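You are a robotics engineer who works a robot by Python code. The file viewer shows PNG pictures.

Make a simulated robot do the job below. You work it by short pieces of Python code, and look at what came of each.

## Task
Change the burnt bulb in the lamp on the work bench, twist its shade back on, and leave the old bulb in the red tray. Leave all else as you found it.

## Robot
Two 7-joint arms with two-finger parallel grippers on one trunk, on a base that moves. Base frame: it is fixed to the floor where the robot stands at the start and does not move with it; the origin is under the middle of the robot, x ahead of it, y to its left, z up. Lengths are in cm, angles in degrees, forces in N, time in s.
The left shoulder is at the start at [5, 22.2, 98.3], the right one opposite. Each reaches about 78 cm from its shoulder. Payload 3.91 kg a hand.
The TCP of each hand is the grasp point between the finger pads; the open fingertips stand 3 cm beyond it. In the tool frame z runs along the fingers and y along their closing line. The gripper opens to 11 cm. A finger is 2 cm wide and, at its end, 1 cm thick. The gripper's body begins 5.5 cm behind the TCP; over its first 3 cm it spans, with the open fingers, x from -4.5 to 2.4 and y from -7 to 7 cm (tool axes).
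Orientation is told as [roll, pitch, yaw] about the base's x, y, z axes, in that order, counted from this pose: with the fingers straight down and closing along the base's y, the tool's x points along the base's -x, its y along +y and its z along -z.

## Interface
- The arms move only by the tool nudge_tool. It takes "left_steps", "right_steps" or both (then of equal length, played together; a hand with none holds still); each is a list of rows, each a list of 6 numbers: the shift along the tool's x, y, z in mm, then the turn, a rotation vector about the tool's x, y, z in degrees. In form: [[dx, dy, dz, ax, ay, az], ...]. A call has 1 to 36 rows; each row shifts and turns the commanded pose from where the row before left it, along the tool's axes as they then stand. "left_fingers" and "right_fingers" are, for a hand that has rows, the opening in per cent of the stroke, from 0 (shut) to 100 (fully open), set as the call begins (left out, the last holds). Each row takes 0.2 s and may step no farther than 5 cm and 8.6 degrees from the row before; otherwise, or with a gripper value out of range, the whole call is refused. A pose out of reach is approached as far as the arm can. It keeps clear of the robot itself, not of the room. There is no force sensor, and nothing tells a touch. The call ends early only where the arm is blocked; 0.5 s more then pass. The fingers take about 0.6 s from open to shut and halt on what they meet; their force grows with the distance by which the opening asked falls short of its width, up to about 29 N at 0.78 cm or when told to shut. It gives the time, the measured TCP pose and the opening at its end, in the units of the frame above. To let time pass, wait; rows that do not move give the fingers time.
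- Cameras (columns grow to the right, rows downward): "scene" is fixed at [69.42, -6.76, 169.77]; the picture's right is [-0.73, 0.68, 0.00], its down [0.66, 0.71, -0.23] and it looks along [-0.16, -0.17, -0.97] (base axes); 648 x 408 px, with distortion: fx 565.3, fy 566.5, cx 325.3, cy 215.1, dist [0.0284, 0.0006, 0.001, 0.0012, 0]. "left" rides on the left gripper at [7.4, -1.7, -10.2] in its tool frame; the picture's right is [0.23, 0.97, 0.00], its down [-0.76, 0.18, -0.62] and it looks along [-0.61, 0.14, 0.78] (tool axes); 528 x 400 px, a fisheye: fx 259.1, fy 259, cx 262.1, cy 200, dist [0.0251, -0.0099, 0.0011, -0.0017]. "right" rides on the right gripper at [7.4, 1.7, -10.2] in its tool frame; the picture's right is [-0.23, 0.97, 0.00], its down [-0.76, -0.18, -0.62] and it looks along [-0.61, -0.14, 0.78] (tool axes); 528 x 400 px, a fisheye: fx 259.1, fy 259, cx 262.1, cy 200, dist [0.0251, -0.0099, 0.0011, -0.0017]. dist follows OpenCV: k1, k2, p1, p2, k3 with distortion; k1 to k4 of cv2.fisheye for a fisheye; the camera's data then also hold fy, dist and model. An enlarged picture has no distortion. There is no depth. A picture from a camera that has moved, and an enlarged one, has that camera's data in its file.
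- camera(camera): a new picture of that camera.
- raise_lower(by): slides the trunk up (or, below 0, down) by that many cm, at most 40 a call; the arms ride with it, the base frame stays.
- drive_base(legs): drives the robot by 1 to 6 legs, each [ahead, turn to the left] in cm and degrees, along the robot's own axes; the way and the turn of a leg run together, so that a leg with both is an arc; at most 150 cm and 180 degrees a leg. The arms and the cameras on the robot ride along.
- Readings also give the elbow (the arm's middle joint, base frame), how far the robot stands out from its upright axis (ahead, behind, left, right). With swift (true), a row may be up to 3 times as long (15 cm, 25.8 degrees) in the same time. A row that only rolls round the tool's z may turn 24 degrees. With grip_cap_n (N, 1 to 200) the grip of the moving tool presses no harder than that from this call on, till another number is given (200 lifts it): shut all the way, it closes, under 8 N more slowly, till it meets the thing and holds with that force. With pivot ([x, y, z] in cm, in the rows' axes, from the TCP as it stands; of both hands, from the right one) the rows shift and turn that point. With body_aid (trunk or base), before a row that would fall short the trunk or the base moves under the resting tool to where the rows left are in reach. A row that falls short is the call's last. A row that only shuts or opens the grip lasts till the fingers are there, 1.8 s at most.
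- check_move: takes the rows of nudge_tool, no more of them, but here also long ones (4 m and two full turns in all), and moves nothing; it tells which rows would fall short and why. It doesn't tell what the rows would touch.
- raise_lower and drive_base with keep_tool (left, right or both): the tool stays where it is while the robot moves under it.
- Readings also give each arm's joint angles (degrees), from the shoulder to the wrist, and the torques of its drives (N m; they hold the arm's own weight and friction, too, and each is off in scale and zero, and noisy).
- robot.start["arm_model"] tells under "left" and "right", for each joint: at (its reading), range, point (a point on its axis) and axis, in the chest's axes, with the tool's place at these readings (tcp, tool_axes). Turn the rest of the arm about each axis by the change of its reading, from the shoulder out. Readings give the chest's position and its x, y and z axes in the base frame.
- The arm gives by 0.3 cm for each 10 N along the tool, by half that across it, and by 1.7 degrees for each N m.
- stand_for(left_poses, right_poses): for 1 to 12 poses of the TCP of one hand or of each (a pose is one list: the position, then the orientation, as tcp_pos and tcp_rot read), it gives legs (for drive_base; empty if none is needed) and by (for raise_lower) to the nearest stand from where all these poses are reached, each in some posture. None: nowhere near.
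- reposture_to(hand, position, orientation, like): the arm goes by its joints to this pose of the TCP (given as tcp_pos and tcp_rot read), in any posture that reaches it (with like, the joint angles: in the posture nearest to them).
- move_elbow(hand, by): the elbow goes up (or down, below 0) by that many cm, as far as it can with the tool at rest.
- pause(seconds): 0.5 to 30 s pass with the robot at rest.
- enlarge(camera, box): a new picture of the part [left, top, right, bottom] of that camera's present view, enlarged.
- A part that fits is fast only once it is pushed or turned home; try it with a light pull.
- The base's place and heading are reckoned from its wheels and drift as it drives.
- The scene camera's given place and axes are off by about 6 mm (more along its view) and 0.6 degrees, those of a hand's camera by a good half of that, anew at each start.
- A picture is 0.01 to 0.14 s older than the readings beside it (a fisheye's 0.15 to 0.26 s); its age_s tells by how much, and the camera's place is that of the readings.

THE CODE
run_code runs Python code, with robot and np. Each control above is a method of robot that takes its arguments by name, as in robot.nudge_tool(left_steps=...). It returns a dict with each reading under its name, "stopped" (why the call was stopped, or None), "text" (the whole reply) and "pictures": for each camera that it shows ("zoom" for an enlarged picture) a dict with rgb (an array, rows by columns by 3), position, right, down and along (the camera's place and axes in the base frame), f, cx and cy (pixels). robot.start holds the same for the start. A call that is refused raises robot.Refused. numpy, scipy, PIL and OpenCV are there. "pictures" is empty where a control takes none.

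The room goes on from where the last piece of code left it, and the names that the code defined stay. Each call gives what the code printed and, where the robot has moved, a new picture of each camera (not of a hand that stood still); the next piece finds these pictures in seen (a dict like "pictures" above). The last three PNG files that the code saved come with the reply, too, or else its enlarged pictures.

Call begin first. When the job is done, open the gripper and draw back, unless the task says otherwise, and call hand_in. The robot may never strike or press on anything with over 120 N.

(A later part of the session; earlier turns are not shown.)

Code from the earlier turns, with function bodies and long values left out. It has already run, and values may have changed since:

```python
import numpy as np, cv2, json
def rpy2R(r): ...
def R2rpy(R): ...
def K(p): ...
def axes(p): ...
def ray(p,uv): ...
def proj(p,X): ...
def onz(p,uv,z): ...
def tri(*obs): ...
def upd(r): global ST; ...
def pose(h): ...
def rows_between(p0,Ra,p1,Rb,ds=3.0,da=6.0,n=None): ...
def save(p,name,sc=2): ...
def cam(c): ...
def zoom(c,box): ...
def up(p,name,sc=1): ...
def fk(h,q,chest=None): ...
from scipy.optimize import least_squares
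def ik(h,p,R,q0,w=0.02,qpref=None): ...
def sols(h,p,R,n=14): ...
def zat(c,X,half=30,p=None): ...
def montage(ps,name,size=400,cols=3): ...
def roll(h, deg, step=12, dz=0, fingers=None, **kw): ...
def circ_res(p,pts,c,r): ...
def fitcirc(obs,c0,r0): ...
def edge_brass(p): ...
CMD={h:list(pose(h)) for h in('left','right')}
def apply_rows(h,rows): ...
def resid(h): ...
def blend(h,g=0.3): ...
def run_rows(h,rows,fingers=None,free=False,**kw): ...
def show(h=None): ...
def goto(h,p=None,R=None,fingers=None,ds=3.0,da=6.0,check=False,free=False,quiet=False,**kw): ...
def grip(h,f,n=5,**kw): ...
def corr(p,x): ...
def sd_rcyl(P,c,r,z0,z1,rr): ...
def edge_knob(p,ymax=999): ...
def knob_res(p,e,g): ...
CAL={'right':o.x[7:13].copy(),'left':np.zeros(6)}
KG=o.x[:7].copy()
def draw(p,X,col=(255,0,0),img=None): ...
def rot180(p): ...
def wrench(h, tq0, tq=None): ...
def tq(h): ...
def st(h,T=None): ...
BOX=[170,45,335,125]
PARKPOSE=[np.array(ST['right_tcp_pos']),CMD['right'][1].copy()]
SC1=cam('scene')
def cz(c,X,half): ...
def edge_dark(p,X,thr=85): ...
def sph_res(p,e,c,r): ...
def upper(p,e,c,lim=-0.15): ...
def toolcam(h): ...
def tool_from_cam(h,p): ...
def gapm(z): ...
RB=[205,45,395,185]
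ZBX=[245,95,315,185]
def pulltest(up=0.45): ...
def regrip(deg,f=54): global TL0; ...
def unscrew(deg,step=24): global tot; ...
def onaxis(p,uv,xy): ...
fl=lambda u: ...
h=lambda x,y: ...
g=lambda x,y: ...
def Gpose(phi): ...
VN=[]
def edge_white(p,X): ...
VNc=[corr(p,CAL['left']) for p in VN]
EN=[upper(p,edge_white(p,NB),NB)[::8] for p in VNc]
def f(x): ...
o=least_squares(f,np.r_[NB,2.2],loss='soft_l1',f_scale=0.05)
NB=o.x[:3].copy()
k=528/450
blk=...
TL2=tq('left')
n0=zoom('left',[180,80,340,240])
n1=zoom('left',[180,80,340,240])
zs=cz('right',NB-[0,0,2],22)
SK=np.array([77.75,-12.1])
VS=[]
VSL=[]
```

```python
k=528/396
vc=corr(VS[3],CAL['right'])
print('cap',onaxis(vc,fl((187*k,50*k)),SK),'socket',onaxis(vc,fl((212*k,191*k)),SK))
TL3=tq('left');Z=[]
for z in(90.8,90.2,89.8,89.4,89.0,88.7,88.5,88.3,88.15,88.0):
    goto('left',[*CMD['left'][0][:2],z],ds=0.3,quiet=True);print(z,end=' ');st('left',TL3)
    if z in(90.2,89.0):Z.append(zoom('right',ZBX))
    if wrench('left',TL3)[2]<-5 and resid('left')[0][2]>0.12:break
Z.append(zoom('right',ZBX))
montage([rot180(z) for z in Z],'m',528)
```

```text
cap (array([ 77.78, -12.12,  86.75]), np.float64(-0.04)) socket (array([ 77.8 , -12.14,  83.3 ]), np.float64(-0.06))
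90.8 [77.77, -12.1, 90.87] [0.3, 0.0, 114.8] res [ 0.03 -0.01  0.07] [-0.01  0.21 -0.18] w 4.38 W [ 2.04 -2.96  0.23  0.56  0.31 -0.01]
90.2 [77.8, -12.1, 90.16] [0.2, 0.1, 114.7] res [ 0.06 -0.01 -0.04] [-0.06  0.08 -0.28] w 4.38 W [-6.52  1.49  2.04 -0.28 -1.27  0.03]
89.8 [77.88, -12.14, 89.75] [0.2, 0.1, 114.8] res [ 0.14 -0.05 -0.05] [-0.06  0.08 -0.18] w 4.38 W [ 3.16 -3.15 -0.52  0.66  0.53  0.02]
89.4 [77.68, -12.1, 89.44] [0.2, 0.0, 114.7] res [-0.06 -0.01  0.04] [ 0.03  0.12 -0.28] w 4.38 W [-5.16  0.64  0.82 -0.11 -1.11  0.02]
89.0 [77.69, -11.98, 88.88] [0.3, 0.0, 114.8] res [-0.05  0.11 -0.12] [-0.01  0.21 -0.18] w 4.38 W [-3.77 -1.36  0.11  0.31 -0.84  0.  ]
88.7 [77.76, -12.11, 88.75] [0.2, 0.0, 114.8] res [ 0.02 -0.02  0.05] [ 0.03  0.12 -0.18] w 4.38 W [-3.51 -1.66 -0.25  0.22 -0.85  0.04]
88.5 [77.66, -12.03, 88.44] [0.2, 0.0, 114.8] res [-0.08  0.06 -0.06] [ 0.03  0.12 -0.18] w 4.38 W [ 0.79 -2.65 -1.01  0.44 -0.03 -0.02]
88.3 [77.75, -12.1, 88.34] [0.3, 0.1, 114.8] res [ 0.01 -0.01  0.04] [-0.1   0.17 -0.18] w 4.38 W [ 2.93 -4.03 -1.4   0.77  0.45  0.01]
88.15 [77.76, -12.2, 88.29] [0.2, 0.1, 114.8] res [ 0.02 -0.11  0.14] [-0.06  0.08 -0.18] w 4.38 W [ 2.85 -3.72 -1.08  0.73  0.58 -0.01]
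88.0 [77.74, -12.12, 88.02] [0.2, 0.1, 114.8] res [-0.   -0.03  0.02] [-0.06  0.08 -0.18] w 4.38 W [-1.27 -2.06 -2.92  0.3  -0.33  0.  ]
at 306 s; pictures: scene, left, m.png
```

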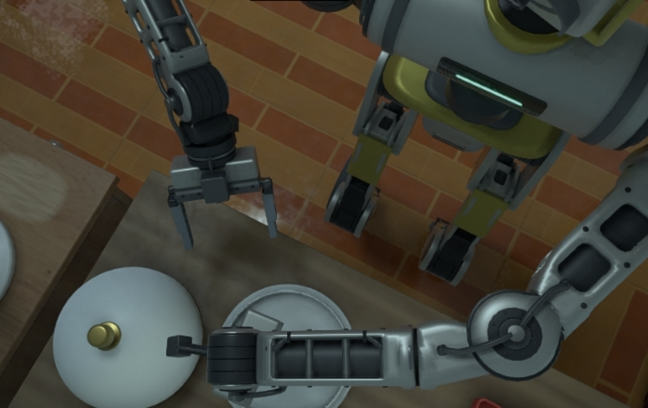

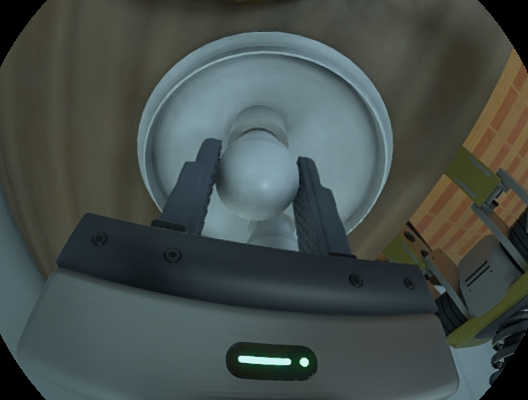

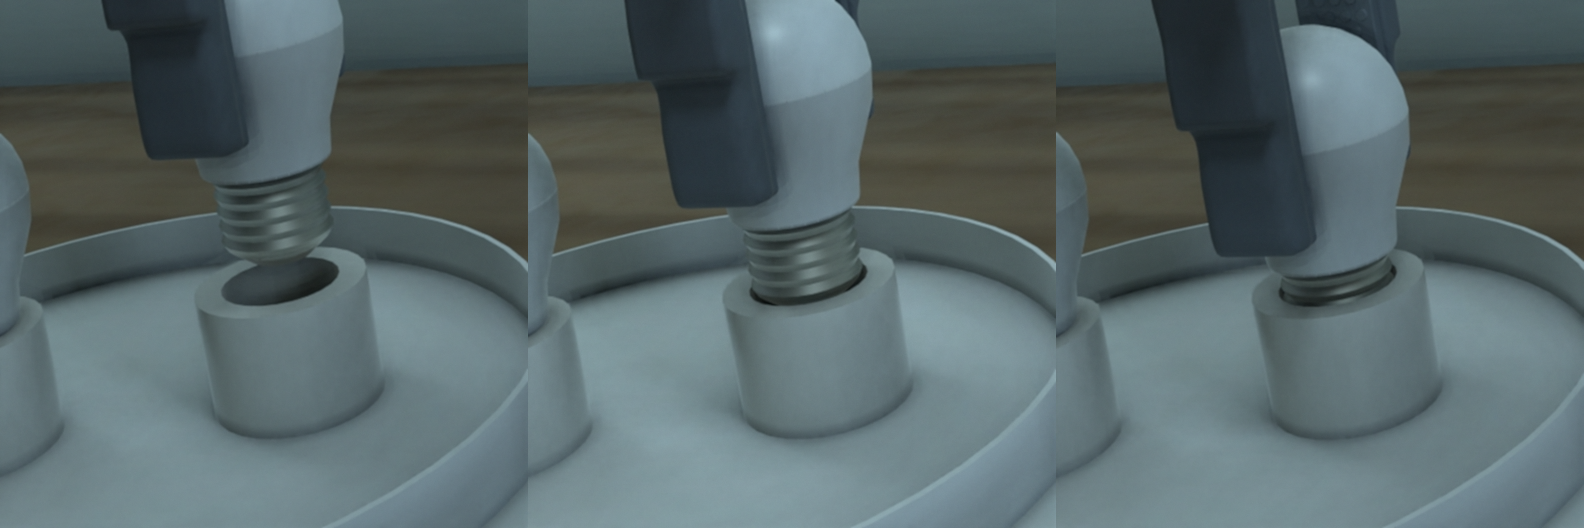

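```python
goto('left',[*CMD['left'][0][:2],87.87],quiet=True);st('left',TL3)
TL0=TL3;tot=0
def screw(deg,step=22,lim=0.3):
    global tot
    n=int(np.ceil(deg/step))
    for i in range(n):
        roll('left',-deg/n,dz=-0.363*deg/n/360);tot+=deg/n;print(round(tot),'tq7 %.2f'%(tq('left')[6]-TL0[6]),end=' ');st('left',TL0)
        if abs(tq('left')[6]-TL0[6])>lim: return True
    return False
Z=[zoom('right',ZBX)]
screw(132);Z.append(zoom('right',ZBX))
montage([rot180(z) for z in Z],'m',528)
```

```text
[77.74, -12.12, 88.02] [0.2, 0.1, 114.8] res [-0.   -0.03  0.15] [-0.06  0.08 -0.18] w 4.38 W [ 6.09 -5.62 -7.79  0.94  1.   -0.03]
22 tq7 -0.03 [77.76, -12.12, 88.0] [0.0, 0.2, 93.3] res [ 0.02 -0.03  0.15] [-0.08 -0.07  0.32] w 4.38 W [ 6.33 -5.87 -7.33  1.09  1.08 -0.03]
44 tq7 -0.07 [77.78, -12.12, 87.98] [0.0, 0.0, 71.2] res [ 0.04 -0.03  0.15] [ 0.12 -0.06  0.22] w 4.38 W [ 3.3  -4.4  -5.71  0.79  0.6  -0.07]
66 tq7 -0.01 [77.81, -12.1, 88.04] [0.0, 0.1, 48.9] res [ 0.07 -0.01  0.24] [ 0.04  0.01 -0.08] w 4.38 W [-5.78  0.73 -4.56  0.   -0.72 -0.01]
88 tq7 -0.07 [77.82, -12.13, 88.01] [0.2, -0.1, 27.3] res [ 0.08 -0.04  0.23] [ 0.34 -0.05  0.32] w 4.38 W [-4.93 -1.63 -5.41  0.06 -0.87 -0.07]
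110 tq7 -0.09 [77.81, -12.15, 87.99] [-0.1, -0.4, 5.5] res [ 0.07 -0.06  0.23] [ 0.05 -0.46  0.52] w 4.38 W [-9.71  0.87 -6.34 -0.07 -1.41 -0.09]
132 tq7 -0.05 [77.85, -12.33, 87.95] [0.0, -0.2, -16.7] res [ 0.11 -0.24  0.21] [ 0.06 -0.25  0.32] w 4.38 W [-7.62  1.08 -3.75  0.03 -1.17 -0.05]
at 312 s; pictures: scene, left, m.png
```

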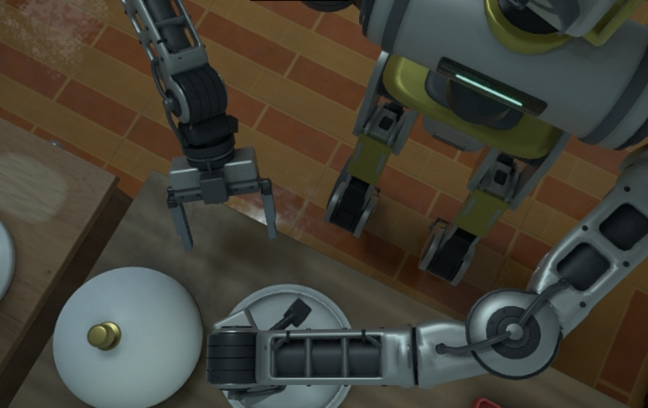

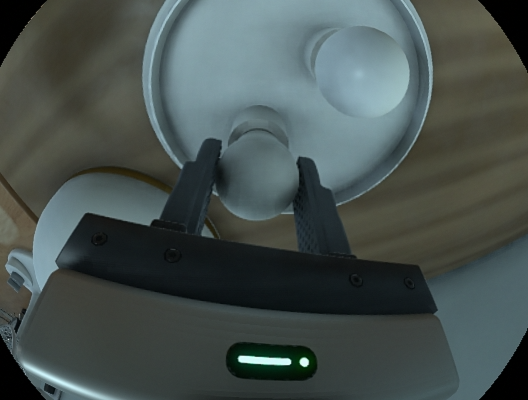

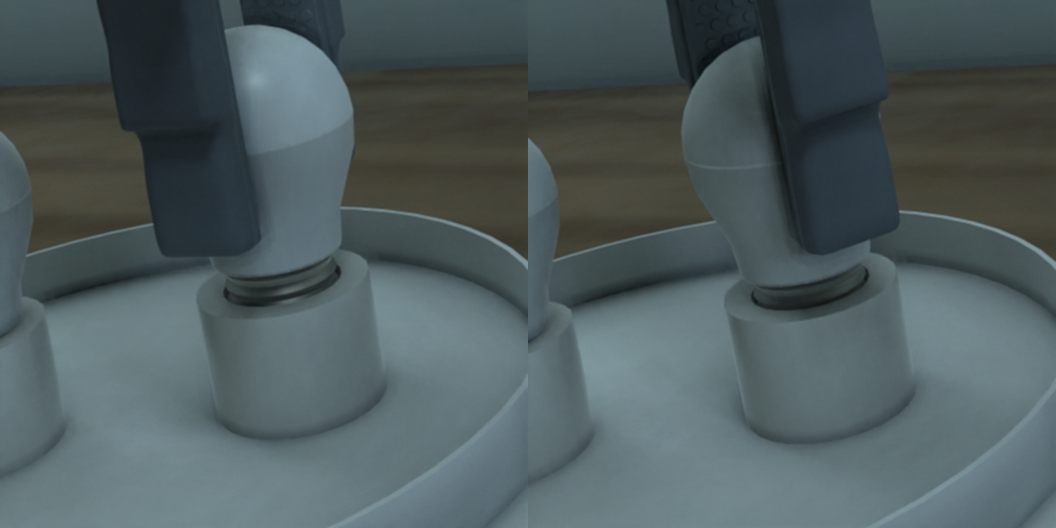

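```python
screw(176);show('left')
a,b=pulltest(0.42)
goto('left',CMD['left'][0]+[0,0,-0.25],ds=0.15,quiet=True);st('left',TL0)
montage([rot180(a),rot180(b)],'m',528)
```

```text
154 tq7 -0.08 [77.83, -12.34, 87.92] [0.0, -0.4, -38.8] res [ 0.09 -0.25  0.21] [-0.14 -0.37  0.22] w 4.38 W [-5.45  0.44 -7.59  0.15 -0.79 -0.08]
176 tq7 -0.09 [77.82, -12.35, 87.9] [0.0, -0.1, -60.8] res [ 0.08 -0.26  0.21] [ 0.03 -0.11  0.22] w 4.38 W [-2.08  0.1  -5.81  0.08 -0.43 -0.09]
198 tq7 -0.05 [77.76, -12.15, 87.85] [0.1, -0.3, -83.0] res [ 0.02 -0.06  0.18] [-0.17 -0.19  0.02] w 4.38 W [ 4.92 -2.82 -6.85  0.7   0.8  -0.05]
220 tq7 -0.04 [77.74, -12.16, 87.83] [0.1, -0.2, -104.9] res [-0.   -0.07  0.18] [-0.1  -0.1   0.12] w 4.38 W [-2.94 -1.1  -5.67  0.15 -0.75 -0.04]
242 tq7 -0.06 [77.73, -12.15, 87.81] [0.0, -0.2, -126.8] res [-0.01 -0.06  0.18] [-0.04  0.06  0.22] w 4.38 W [-3.77  0.29 -4.61 -0.12 -1.15 -0.06]
264 tq7 -0.10 [77.71, -12.24, 87.71] [0.1, -0.1, -148.8] res [-0.03 -0.15  0.11] [-0.02 -0.02  0.22] w 4.38 W [ 3.09 -3.73 -9.84  0.61  0.46 -0.1 ]
286 tq7 -0.05 [77.7, -12.22, 87.69] [0.0, 0.1, -170.9] res [-0.04 -0.13  0.11] [ 0.13 -0.16  0.12] w 4.38 W [-0.39 -2.73 -8.81  0.56 -0.31 -0.05]
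308 tq7 -0.09 [77.7, -12.2, 87.67] [0.1, 0.3, 167.0] res [-0.04 -0.11  0.11] [-0.05 -0.33  0.02] w 4.38 W [ 2.16 -1.98 -8.91  0.45  0.07 -0.09]
left [77.7, -12.2, 87.67] [0.1, 0.3, 167.0] w 4.38 res [-0.04 -0.11  0.11] [-0.05 -0.33  0.02] 
    q [82.5, -14.9, -100.0, 46.8, 90.2, -79.1, -150.2] tq [11.63, -2.59, 4.06, -0.21, -0.32, 0.29, -0.12]
pull 0.0 [77.7, -12.2, 87.67] [0.1, 0.3, 167.0] res [-0.04 -0.11 -0.31] [-0.05 -0.33  0.02] w 4.38 W [ 0.33 -2.19  0.75  0.45  0.05 -0.08]
[77.7, -12.2, 87.67] [0.1, 0.3, 167.0] res [-0.04 -0.11 -0.06] [-0.05 -0.33  0.02] w 4.38 W [ 0.89 -3.08 -4.13  0.61 -0.01  0.  ]
at 322 s; pictures: scene, left, m.png
```

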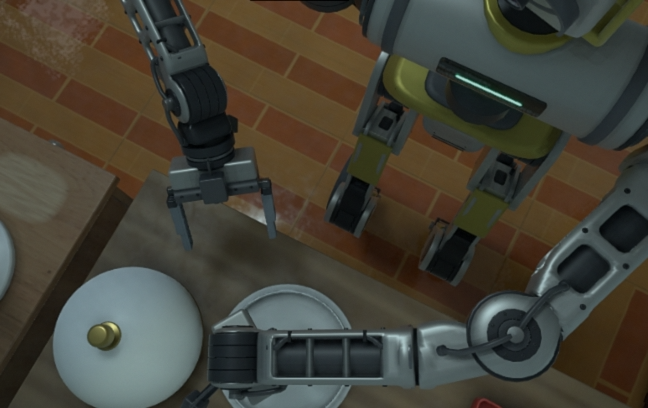

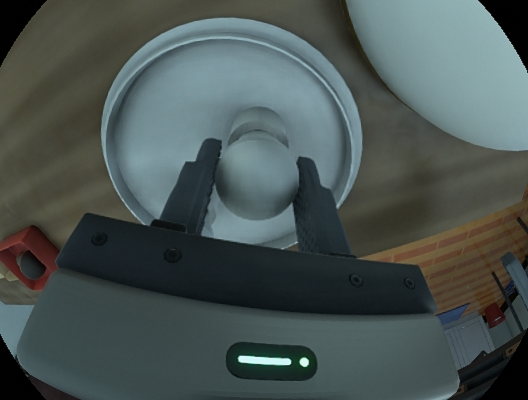

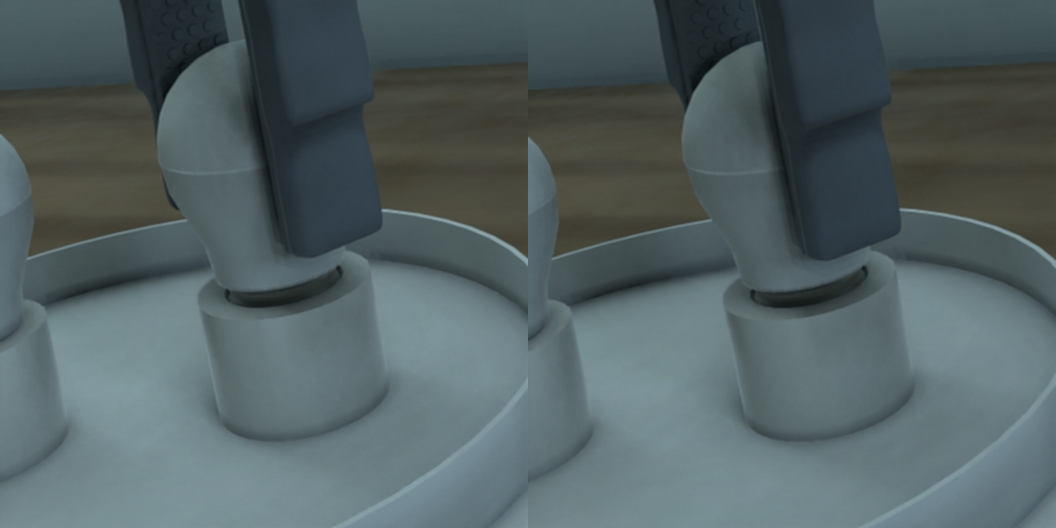

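```python
grip('left',54,4)
goto('left',[77.75,-12.12,87.9],quiet=True,free=True)
roll('left',308,step=20,free=True);goto('left',[77.75,-12.12,87.9],[0,0,115],free=True)
TL0=tq('left')
grip('left',0,7,grip_cap_n=18);st('left',TL0)
goto('left',CMD['left'][0]+[0,0,-0.15],quiet=True)
hit=screw(308,step=18,lim=0.2)
Z=[zoom('right',ZBX),zoom('right',RB)]
montage([rot180(z) for z in Z],'m',528)
```

```text
left [77.78, -12.08, 87.64] [0.1, 0.3, 167.0] w 5.98 res [ 0.04  0.01 -0.09] [-0.05 -0.33  0.02] 
    q [82.4, -14.8, -99.9, 47.0, 89.9, -79.0, -150.1] tq [14.89, -3.26, 6.06, 0.27, -0.11, 0.07, -0.05]
left [77.7, -12.08, 87.81] [-0.1, -0.1, 115.1] w 5.98 res [-0.03  0.03 -0.06] [ 0.09 -0.03  0.07] 
    q [85.0, -15.5, -104.0, 46.7, 95.1, -77.5, 157.7] tq [15.13, -2.69, 6.36, -0.02, -0.01, 0.04, -0.09]
left [77.68, -12.09, 87.83] [0.0, -0.1, 115.1] w 4.36 res [-0.05  0.02 -0.04] [0.05 0.06 0.07] 
    q [85.0, -15.4, -104.0, 46.9, 95.0, -77.5, 157.8] tq [14.82, -3.09, 5.55, 0.04, -0.12, 0.14, -0.04]
[77.68, -12.09, 87.83] [0.0, -0.1, 115.1] res [-0.05  0.02 -0.04] [0.05 0.06 0.07] w 4.36 W [ 0.79 -1.06 -2.09  0.26 -0.02  0.05]
325 tq7 0.01 [77.68, -12.09, 87.81] [-0.1, -0.1, 97.9] res [-0.06  0.02  0.1 ] [ 0.07 -0.07 -0.02] w 4.36 W [ 1.69 -1.78 -6.61  0.24  0.07  0.01]
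342 tq7 -0.01 [77.68, -12.09, 87.79] [-0.1, -0.1, 81.1] res [-0.06  0.02  0.1 ] [ 0.04 -0.1   0.29] w 4.36 W [ 0.55 -0.73 -7.27  0.08 -0.1  -0.01]
359 tq7 -0.05 [77.68, -12.09, 87.78] [-0.1, -0.2, 63.9] res [-0.06  0.02  0.11] [ 0.1  -0.16  0.2 ] w 4.36 W [ 4.23 -2.32 -7.07  0.31  0.61 -0.05]
376 tq7 -0.03 [77.68, -12.09, 87.76] [-0.1, -0.2, 46.8] res [-0.06  0.02  0.11] [ 0.04 -0.2   0.21] w 4.32 W [ 2.57 -2.82 -5.45  0.46  0.28 -0.03]
394 tq7 0.01 [77.8, -12.14, 87.83] [-0.2, -0.3, 29.7] res [ 0.06 -0.03  0.19] [-0.07 -0.35  0.22] w 4.34 W [ 0.77 -0.99 -7.25  0.6   0.43  0.01]
411 tq7 0.01 [77.8, -12.15, 87.81] [-0.1, -0.4, 12.5] res [ 0.06 -0.04  0.19] [-0.05 -0.4   0.14] w 4.34 W [-2.61  0.24 -7.76  0.12 -0.35  0.01]
428 tq7 -0.02 [77.8, -12.15, 87.79] [0.0, -0.3, -4.6] res [ 0.06 -0.04  0.19] [-0.06 -0.28  0.15] w 4.34 W [  6.2   -4.65 -10.32   0.82   0.94  -0.02]
445 tq7 0.01 [77.64, -12.17, 87.66] [0.1, 0.0, -21.7] res [-0.1  -0.06  0.08] [ 0.05 -0.02  0.16] w 4.34 W [ 3.45 -3.25 -9.9   0.88  0.93  0.01]
462 tq7 0.09 [77.64, -12.17, 87.64] [0.1, -0.1, -38.7] res [-0.1  -0.06  0.07] [-0.02 -0.13  0.27] w 4.34 W [ 2.12 -2.68 -8.41  0.4   0.07  0.09]
479 tq7 -0.05 [77.64, -12.17, 87.62] [0.1, -0.2, -55.8] res [-0.1  -0.06  0.07] [-0.15 -0.18  0.28] w 4.34 W [ 1.5  -2.55 -9.73  0.43  0.02 -0.05]
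496 tq7 -0.01 [77.8, -12.08, 87.6] [0.1, -0.4, -72.8] res [0.06 0.03 0.07] [-0.39 -0.2   0.39] w 4.34 W [ 5.84 -3.31 -9.83  1.06  1.28 -0.01]
513 tq7 -0.03 [77.8, -12.09, 87.58] [0.2, -0.2, -90.2] res [0.06 0.02 0.06] [-0.24 -0.18  0.1 ] w 4.34 W [  6.9   -4.79 -10.32   0.91   1.14  -0.03]
530 tq7 0.01 [77.8, -12.09, 87.57] [0.1, -0.2, -107.1] res [0.06 0.02 0.07] [-0.26 -0.02  0.31] w 4.34 W [ 2.72 -2.33 -8.64  0.39  0.3   0.01]
548 tq7 0.05 [77.8, -12.09, 87.55] [0.1, 0.0, -124.3] res [0.06 0.02 0.07] [-0.1  -0.07  0.23] w 4.34 W [ 5.27 -4.59 -8.58  0.9   0.85  0.05]
565 tq7 0.01 [77.68, -12.15, 87.6] [0.1, 0.1, -141.2] res [-0.06 -0.04  0.14] [-0.06 -0.13  0.44] w 4.34 W [-5.36  1.2  -8.5   0.02 -0.86  0.01]
582 tq7 -0.01 [77.69, -12.15, 87.58] [0.1, 0.2, -158.6] res [-0.05 -0.04  0.13] [-0.06 -0.21  0.15] w 4.34 W [-1.12 -1.29 -9.11  0.18 -0.4  -0.01]
599 tq7 -0.04 [77.69, -12.15, 87.57] [0.1, 0.2, -175.6] res [-0.05 -0.04  0.14] [-0.12 -0.19  0.26] w 4.34 W [-1.84 -0.93 -9.46  0.23 -0.25 -0.04]
616 tq7 0.00 [77.69, -12.15, 87.55] [-0.1, 0.0, 167.4] res [-0.05 -0.04  0.14] [ 0.06 -0.01  0.37] w 4.34 W [ 3.73 -3.69 -9.93  0.73  0.52 -0.  ]
at 347 s; pictures: scene, m.png
```

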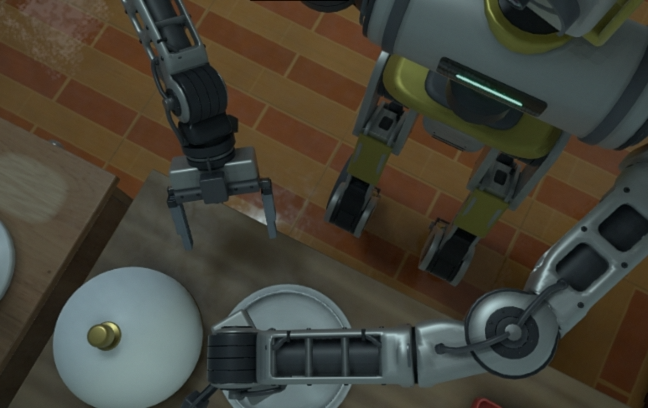

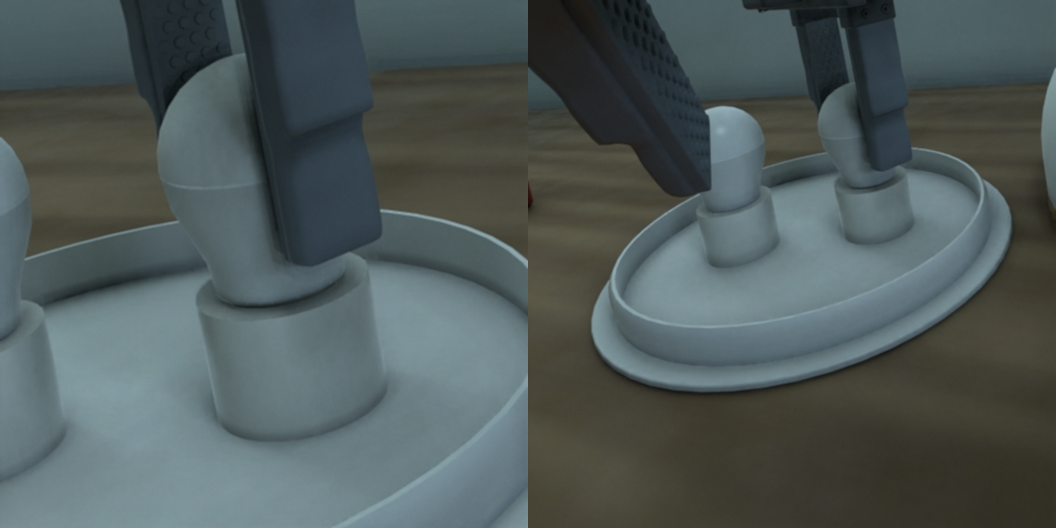

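```python
goto('left',CMD['left'][0]+[0,0,0.2],quiet=True)
grip('left',54,4)
goto('left',[77.75,-12.12,87.75],quiet=True,free=True)
roll('left',220,step=20,free=True);goto('left',[77.75,-12.12,87.75],[0,0,27],free=True)
t7=[]
for i in range(3): grip('left',54,1);t7.append(tq('left'))
TL0=np.mean(t7,0)
grip('left',0,7,grip_cap_n=18);st('left',TL0)
goto('left',CMD['left'][0]+[0,0,-0.15],quiet=True)
Z=[zoom('right',RB)]
hit=screw(200,step=8,lim=0.19)
Z+=[zoom('right',RB),zoom('right',ZBX)]
montage([rot180(z) for z in Z],'m',528)
```

```text
left [77.73, -12.12, 87.47] [-0.1, -0.1, 167.3] w 5.96 res [-0.01 -0.01 -0.14] [0.08 0.09 0.27] 
    q [82.0, -15.3, -99.8, 45.9, 89.8, -79.3, -150.5] tq [15.06, -3.24, 5.8, 0.25, -0.02, 0.05, -0.05]
left [77.77, -12.05, 87.74] [0.3, 0.0, 27.0] w 5.96 res [ 0.01  0.05 -0.01] [0.19 0.1  0.  ] 
    q [84.1, -14.9, -101.4, 47.3, 92.5, -79.0, 69.9] tq [15.15, -2.79, 6.04, 0.24, 0.01, 0.02, -0.08]
left [77.78, -12.05, 87.74] [0.1, 0.0, 27.0] w 5.96 res [ 0.02  0.05 -0.01] [ 0.01  0.   -0.  ] 
    q [84.1, -14.9, -101.4, 47.3, 92.5, -79.0, 69.8] tq [14.86, -3.46, 5.57, -0.21, -0.02, 0.05, -0.04]
left [77.78, -12.06, 87.74] [0.1, 0.0, 27.0] w 5.96 res [ 0.02  0.04 -0.01] [ 0.01  0.   -0.  ] 
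    q [84.1, -14.9, -101.4, 47.3, 92.5, -79.0, 69.8] tq [14.87, -3.51, 5.77, 0.28, -0.05, 0.08, -0.03]
left [77.78, -12.06, 87.74] [0.1, 0.0, 27.0] w 5.96 res [ 0.02  0.04 -0.01] [ 0.01  0.   -0.  ] 
    q [84.1, -14.9, -101.4, 47.3, 92.5, -79.0, 69.8] tq [14.51, -3.8, 5.8, 0.25, -0.02, 0.11, -0.05]
left [77.84, -11.99, 87.68] [0.1, -0.2, 26.9] w 4.29 res [ 0.08  0.11 -0.07] [ 0.1  -0.17 -0.1 ] 
    q [84.1, -14.8, -101.4, 47.4, 92.4, -78.9, 69.8] tq [14.04, -2.9, 5.27, -0.1, 0.05, -0.51, -0.04]
[77.84, -11.99, 87.68] [0.1, -0.2, 26.9] res [ 0.08  0.11 -0.07] [ 0.1  -0.17 -0.1 ] w 4.29 W [ 0.05  1.12 -0.67  0.12  0.5   0.  ]
624 tq7 0.07 [77.85, -12.01, 87.67] [0.0, 0.1, 19.0] res [0.09 0.09 0.08] [-0.11  0.05  0.  ] w 4.29 W [-8.89  4.43 -3.16 -0.68 -1.34  0.07]
632 tq7 -0.02 [77.85, -12.03, 87.66] [0.1, 0.0, 11.1] res [0.09 0.07 0.08] [ 0.02 -0.02  0.1 ] w 4.29 W [-7.01  2.07 -2.99 -0.56 -1.21 -0.02]
640 tq7 -0.05 [77.84, -12.04, 87.66] [0.1, -0.3, 3.1] res [0.08 0.06 0.09] [ 0.04 -0.34  0.1 ] w 4.29 W [-5.46  2.41 -3.69 -0.32 -0.54 -0.05]
648 tq7 -0.08 [77.83, -12.14, 87.64] [0.0, -0.4, -4.9] res [ 0.07 -0.04  0.08] [-0.11 -0.44  0.1 ] w 4.29 W [-5.87  2.87 -3.89 -0.49 -0.68 -0.08]
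656 tq7 -0.05 [77.83, -12.15, 87.63] [0.0, -0.4, -12.9] res [ 0.07 -0.05  0.07] [-0.17 -0.43  0.1 ] w 4.29 W [-6.05  4.15 -2.41 -0.56 -0.9  -0.05]
664 tq7 -0.09 [77.82, -12.16, 87.62] [0.0, -0.3, -20.9] res [ 0.06 -0.06  0.07] [-0.19 -0.32  0.1 ] w 4.29 W [-2.95  2.24 -3.56 -0.09 -0.24 -0.09]
672 tq7 -0.06 [77.81, -12.17, 87.61] [0.0, -0.3, -29.0] res [ 0.05 -0.07  0.07] [-0.23 -0.3  -0.  ] w 4.29 W [-4.09  2.9  -4.13 -0.21 -0.54 -0.06]
680 tq7 -0.05 [77.81, -12.19, 87.6] [0.0, -0.3, -37.0] res [ 0.05 -0.09  0.07] [-0.26 -0.28 -0.  ] w 4.28 W [-0.33  1.19 -4.62  0.09  0.19 -0.05]
688 tq7 -0.07 [77.74, -12.12, 87.56] [0.0, -0.3, -45.0] res [-0.02 -0.02  0.04] [-0.29 -0.25 -0.  ] w 4.28 W [-0.1   0.53 -4.13 -0.03 -0.11 -0.07]
696 tq7 -0.09 [77.73, -12.13, 87.55] [0.1, -0.3, -52.7] res [-0.03 -0.03  0.03] [-0.26 -0.3   0.3 ] w 4.28 W [ 0.51 -0.61 -3.99  0.05  0.   -0.09]
704 tq7 -0.17 [77.72, -12.14, 87.55] [0.1, -0.2, -60.6] res [-0.04 -0.04  0.04] [-0.21 -0.23  0.4 ] w 4.28 W [-4.12  1.93 -2.87 -0.4  -0.95 -0.17]
712 tq7 -0.18 [77.71, -12.15, 87.53] [0.0, -0.2, -68.3] res [-0.05 -0.05  0.03] [-0.27 -0.11  0.7 ] w 4.28 W [ 4.18 -0.45 -4.9   0.17  0.44 -0.18]
720 tq7 -0.23 [77.79, -12.13, 87.59] [-0.2, -0.3, -76.6] res [ 0.03 -0.03  0.1 ] [-0.42  0.09  0.4 ] w 4.28 W [ 0.59  0.86 -5.8  -0.01 -0.22 -0.23]
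at 363 s; pictures: scene, left, m.png
```

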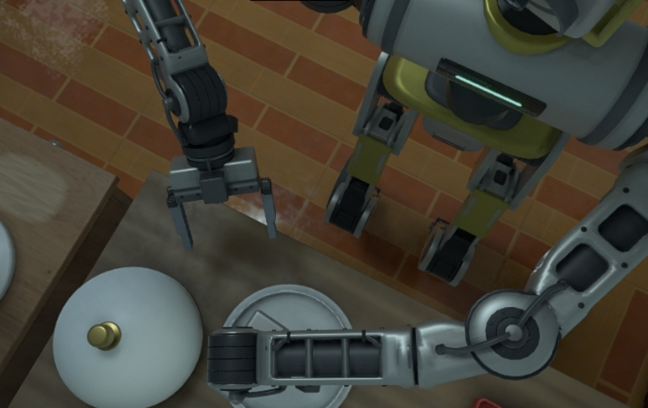

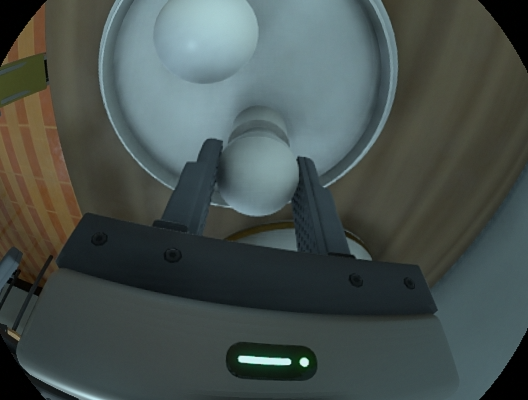

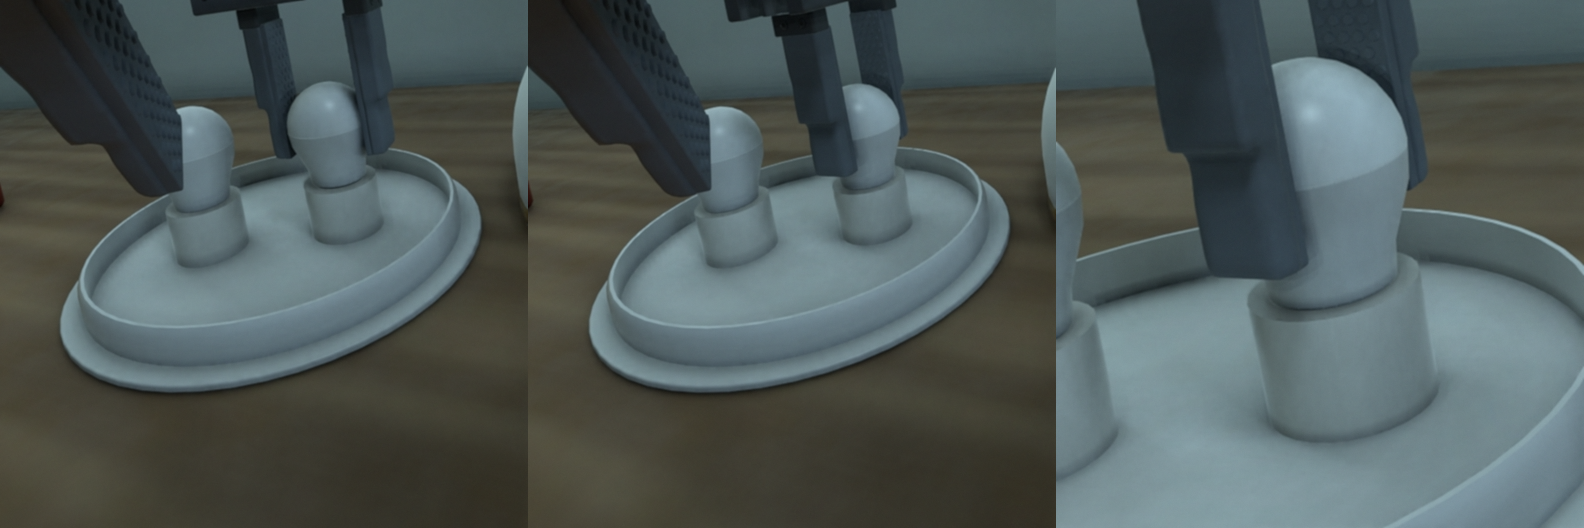

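```python
hit=screw(12,step=2,lim=0.34)
Z=[Z[1],zoom('right',RB),zoom('right',ZBX)]
montage([rot180(z) for z in Z],'m',528)
```

```text
722 tq7 -0.17 [77.77, -12.11, 87.58] [0.1, -0.2, -78.4] res [ 0.01 -0.01  0.09] [-0.26 -0.18  0.6 ] w 4.27 W [-5.43  4.05 -4.85 -0.55 -1.17 -0.17]
724 tq7 -0.26 [77.75, -12.09, 87.57] [0.0, -0.3, -80.3] res [-0.01  0.01  0.08] [-0.38 -0.09  0.7 ] w 4.27 W [-8.83  5.64 -3.89 -0.74 -1.78 -0.25]
726 tq7 -0.38 [77.66, -12.16, 87.53] [-0.1, -0.1, -82.0] res [-0.1  -0.06  0.04] [-0.19  0.04  1.  ] w 4.28 W [ 2.24  0.63 -4.77  0.24  0.44 -0.38]
at 364 s; pictures: scene, left, m.png
```

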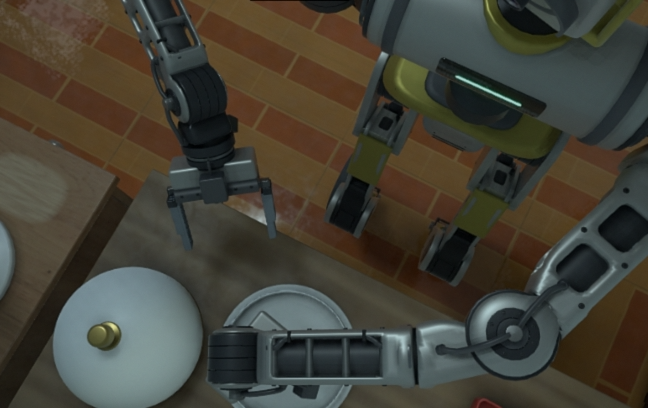

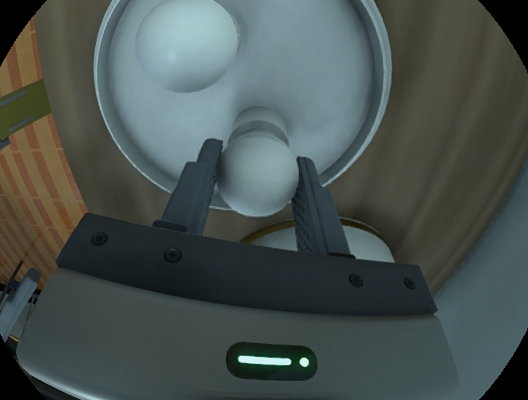

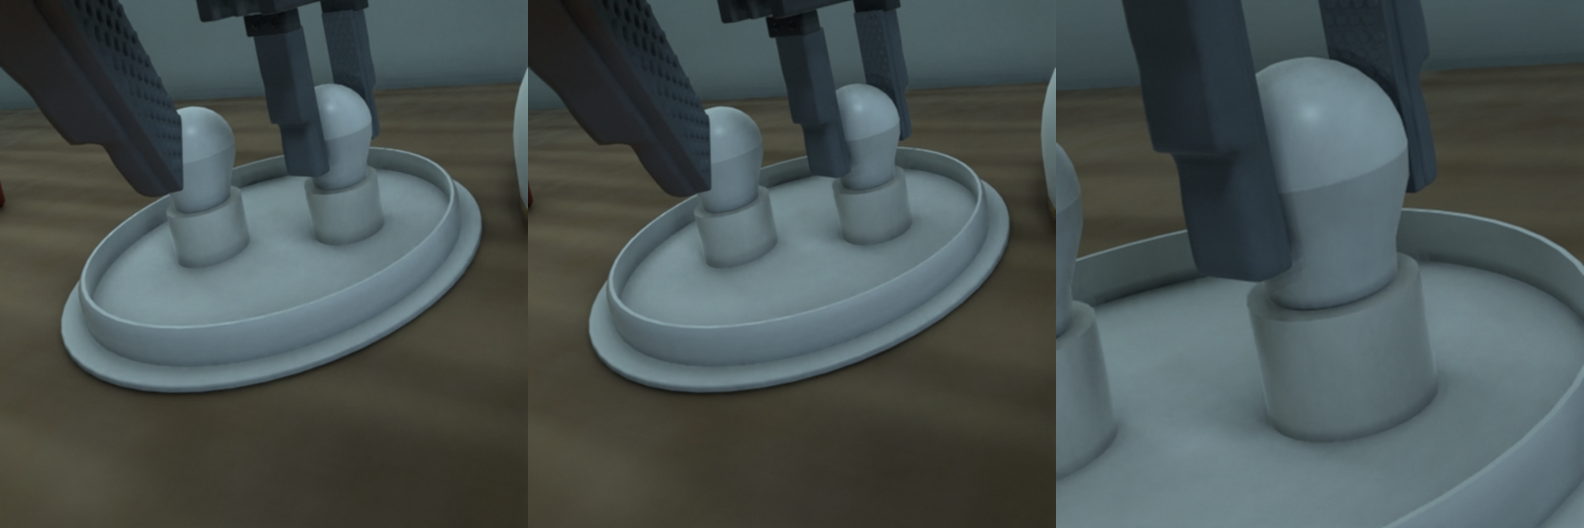

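```python
goto('left',CMD['left'][0]+[0,0,0.1],quiet=True)
grip('left',54,5)
goto('left',CMD['left'][0]+[0,0,8],ds=1.2,free=True,quiet=True)
goto('left',[70,2,100],[0,0,-58],fingers=100,free=True,quiet=True)
goto('left',[63,11,94],[0,-55,-58],free=True)
robot.pause(seconds=0.5)
SC2=cam('scene')
zr_=zoom('right',RB);zl_=zoom('left',BOX);zs_=zoom('scene',[205,275,370,408])
montage([rot180(zr_),rot180(zl_),zs_],'m',528)
```

```text
left [77.65, -12.05, 87.64] [0.1, -0.1, -83.0] w 5.98 res [-0.11  0.05  0.05] [-0.17 -0.15  0.  ] 
    q [82.5, -14.7, -99.9, 47.1, 90.2, -79.2, -40.3] tq [14.63, -3.4, 5.81, -0.08, -0.04, 0.04, -0.03]
left [63.16, 11.01, 93.95] [0.0, -55.0, -58.2] w 11.0 res [ 0.11  0.01 -0.03] [-0.    0.   -0.14] 
    q [63.9, 67.2, -81.0, 111.2, 120.6, -38.9, -59.0] tq [10.08, -0.39, 8.23, 1.47, 0.19, 0.38, -0.03]
at 372 s; pictures: scene, left, m.png
```

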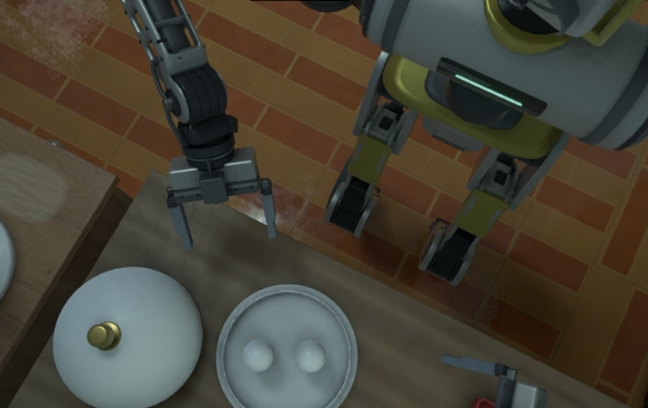

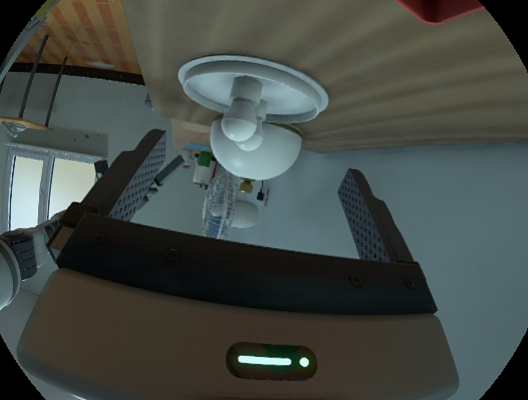

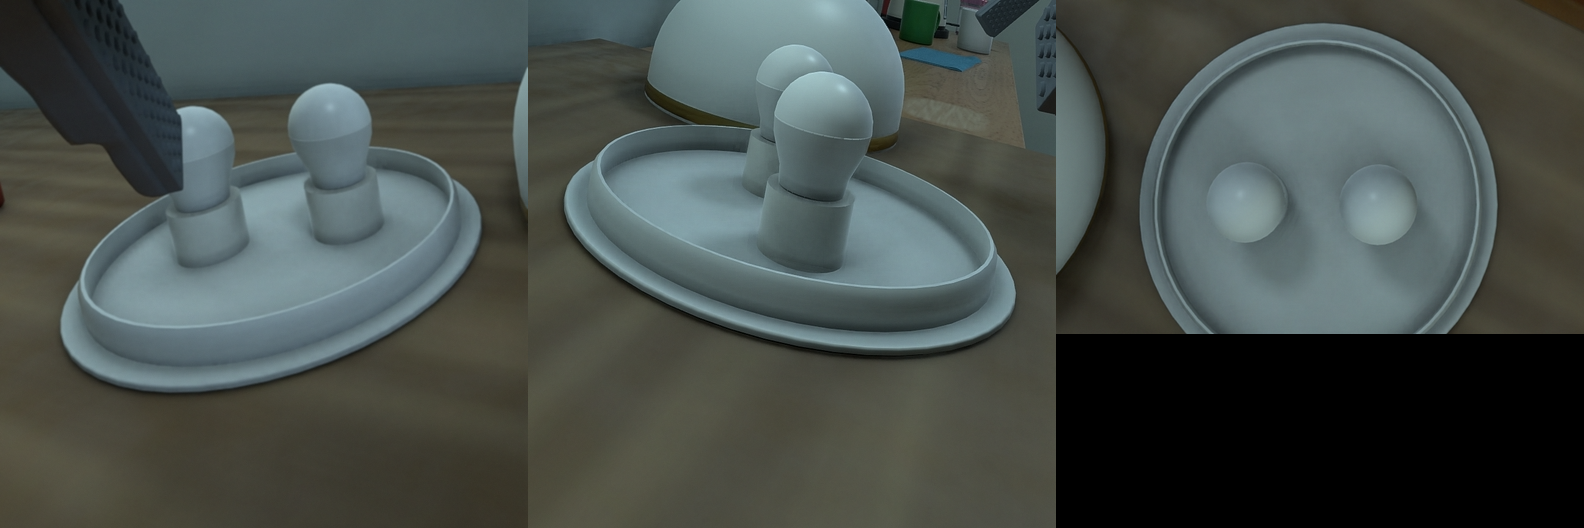

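```python
def rimfit(p,z=80.4,c0=(74.3,-10),r0=11,angs=np.radians(np.arange(0,360,4))):
    im=cv2.GaussianBlur(p['rgb'][...,2].astype(np.float32),(0,0),0.7);pts=[]
    rs=np.linspace(r0-0.7,r0+0.9,65)
    for a in angs:
        X=np.c_[c0[0]+rs*np.cos(a),c0[1]+rs*np.sin(a),np.full_like(rs,z)];u=proj(p,X).astype(np.float32)
        if u[:,1].max()>im.shape[0]-3 or u.min()<2 or u[:,0].max()>im.shape[1]-3: continue
        v=cv2.remap(im,u[:,0][None],u[:,1][None],cv2.INTER_LINEAR)[0];g=-np.gradient(v);w=np.clip(g-0.5*g.max(),0,None)
        if v[:10].mean()-v[-10:].mean()>15: r=(w*rs).sum()/w.sum();pts.append((a,c0[0]+r*np.cos(a),c0[1]+r*np.sin(a)))
    return np.array(pts)
def cfit(P):
    o=least_squares(lambda x:np.linalg.norm(P-x[:2],axis=1)-x[2],[75,-9,11],loss='soft_l1',f_scale=0.04);return o.x,len(P),np.median(np.abs(o.fun)).round(3)
print(cfit(rimfit(SC1)[:,1:]),cfit(rimfit(SC2)[:,1:]))
goto('right',[72,-28,102],[0,-10,40],free=True,quiet=True)
goto('right',[75.05,-9.5,106],[0,0,20],free=True,fingers=100)
BC=[]
for d in(0,180):
    if d: roll('right',177,step=15,free=True)
    robot.pause(seconds=0.5);p=corr(cam('right'),CAL['right']);zz=corr(zat('right',[75.05,-9.5,80.4],100,p),CAL['right']);BC.append(zz)
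    print(cfit(rimfit(zz,c0=(75.1,-9.4))[:,1:]))
goto('right',[*PARKPOSE[0][:2],104],PARKPOSE[1],fingers=55,free=True)
goto('right',[*PARKPOSE[0][:2],100],PARKPOSE[1],free=True,ds=1.5)
robot.pause(seconds=0.5);kz=corr(cz('right',[*PARKPOSE[0][:2],93.6],42),CAL['right'])
e=edge_knob(kz)[::10]
o=least_squares(lambda x:knob_res(kz,e,np.r_[x,KG[2]-0.37,KG[3:]]),PARKPOSE[0][:2],loss='soft_l1',f_scale=0.05);print('knob',o.x,np.std(o.fun),PARKPOSE[0])
montage(BC+[kz],'m',528)
```

```text
(array([ 74.43, -10.27,  10.83]), 44, np.float64(0.011)) (array([ 74.34, -10.23,  10.84]), 63, np.float64(0.008))
right [75.0, -9.65, 105.94] [-0.1, 0.1, 20.2] w 10.96 res [-0.03 -0.1  -0.04] [-0.09  0.04  0.14] 
    q [102.5, 25.6, -91.0, 89.8, 101.3, -94.5, 64.2] tq [8.46, 0.55, 3.59, -0.37, -0.02, 0.07, -0.07]
(array([75.07, -9.37, 10.86]), 90, np.float64(0.007))
(array([74.9 , -9.12, 10.85]), 90, np.float64(0.006))
right [90.19, -27.94, 103.82] [0.1, 0.0, -162.9] w 6.02 res [-0.13 -0.18 -0.13] [ 0.01 -0.04  0.05] 
    q [94.7, 43.7, -85.5, 69.8, 90.5, -98.5, -151.0] tq [9.57, -0.76, 3.26, 1.3, -0.04, -0.01, 0.05]
right [90.41, -27.64, 100.04] [0.2, 0.0, -162.9] w 6.02 res [0.02 0.03 0.03] [-0.06 -0.06  0.05] 
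    q [90.5, 43.6, -85.9, 69.8, 88.8, -94.4, -151.1] tq [9.36, -0.09, 3.41, 1.33, 0.02, 0.01, 0.04]
knob [ 90.45 -27.59] 0.013515560243583438 [ 90.38 -27.69  96.13]
at 384 s; pictures: scene, right, m.png
```

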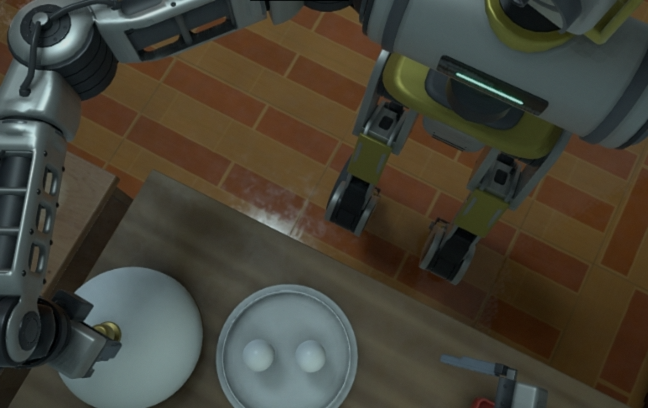

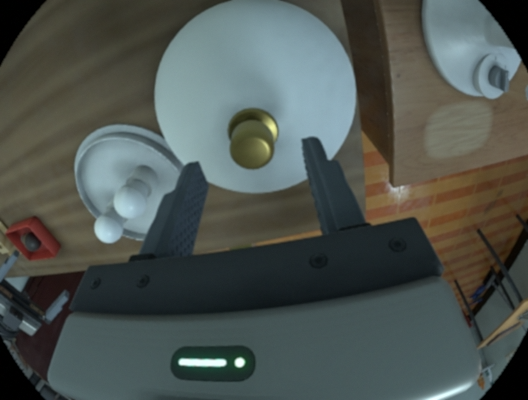

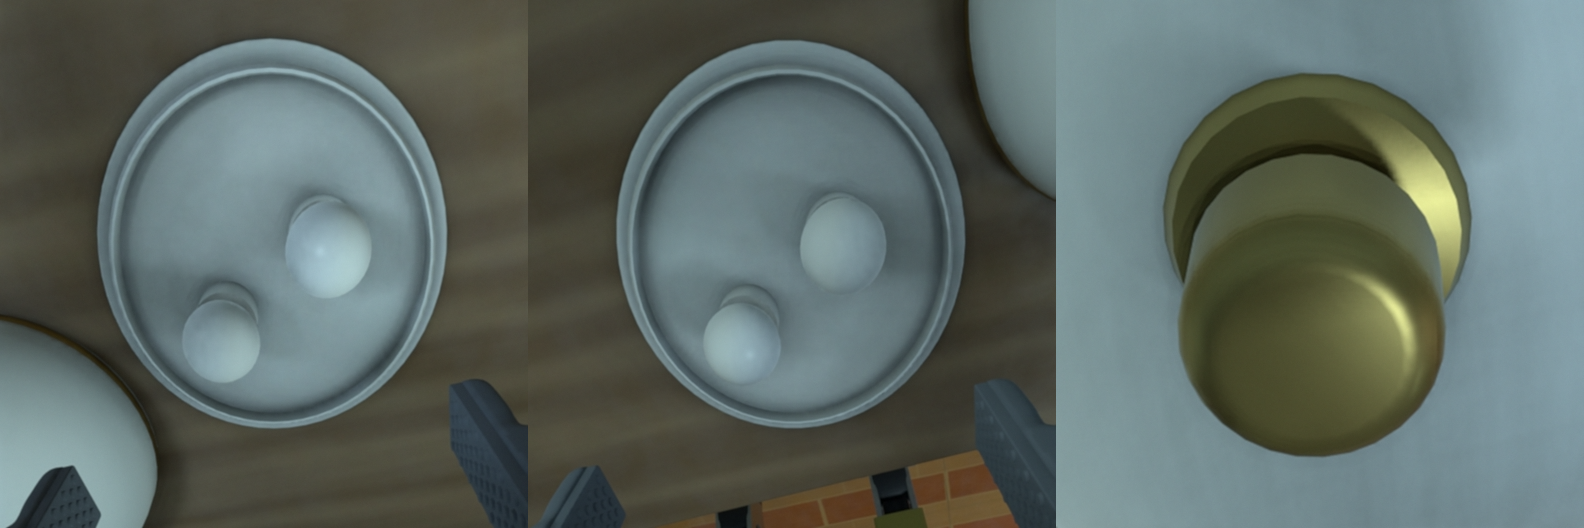

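```python
goto('right',[90.42,-27.63,96.13],PARKPOSE[1],ds=1,free=True)
T2=tq('right')
grip('right',0,6,grip_cap_n=200);st('right',T2)
goto('right',CMD['right'][0]+[0,0,1.0],ds=0.4,quiet=True);st('right',T2)
goto('right',[90.42,-27.63,110],ds=1.8,quiet=True)
LC=np.array([74.97,-9.38])
goto('right',[*LC,110],ds=2,free=True)
goto('right',[*LC,105],ds=1,free=True,quiet=True)
robot.pause(seconds=0.5);Z=[zoom('left',BOX)]
goto('right',[*LC,100],ds=1,free=True)
robot.pause(seconds=0.5);Z+=[zoom('left',BOX)]
montage([rot180(z) for z in Z],'m',700)
```

```text
right [90.28, -27.62, 96.15] [0.2, 0.0, -162.9] w 6.02 res [-0.1   0.01  0.01] [-0.06 -0.06  0.05] 
    q [86.3, 43.8, -86.3, 70.4, 87.0, -90.2, -150.8] tq [9.06, 0.06, 3.42, 0.96, -0.02, 0.07, -0.04]
right [90.28, -27.61, 96.13] [0.2, 0.0, -162.9] w 2.9 res [-0.1   0.02 -0.01] [-0.06 -0.06  0.05] 
    q [86.3, 43.8, -86.3, 70.4, 87.0, -90.2, -150.8] tq [9.2, 0.61, 3.58, 1.11, 0.16, 0.1, -0.07]
[90.28, -27.61, 96.13] [0.2, 0.0, -162.9] res [-0.1   0.02 -0.01] [-0.06 -0.06  0.05] w 2.9 W [-2.38 -1.63  0.4   0.45 -0.34  0.03]
[90.4, -27.66, 97.04] [0.2, 0.0, -162.9] res [ 0.02 -0.03 -0.1 ] [-0.06 -0.06  0.05] w 2.9 W [ 0.45  0.5   2.6  -0.15  0.2   0.04]
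right [75.15, -9.42, 110.0] [0.2, 0.0, -162.9] w 2.9 res [ 0.13 -0.03 -0.  ] [-0.04 -0.04  0.03] 
    q [101.4, 23.7, -82.2, 86.3, 99.8, -103.0, -112.9] tq [9.41, 0.54, 4.21, -0.04, 0.12, 0.01, -0.08]
right [75.09, -9.5, 99.96] [0.2, 0.0, -162.9] w 2.9 res [ 0.08 -0.08 -0.03] [-0.02 -0.02  0.04] 
    q [91.2, 25.9, -87.4, 91.8, 91.2, -93.1, -111.4] tq [9.57, 0.57, 4.26, 1.24, 0.0, -0.03, 0.02]
at 396 s; pictures: scene, right, m.png
```

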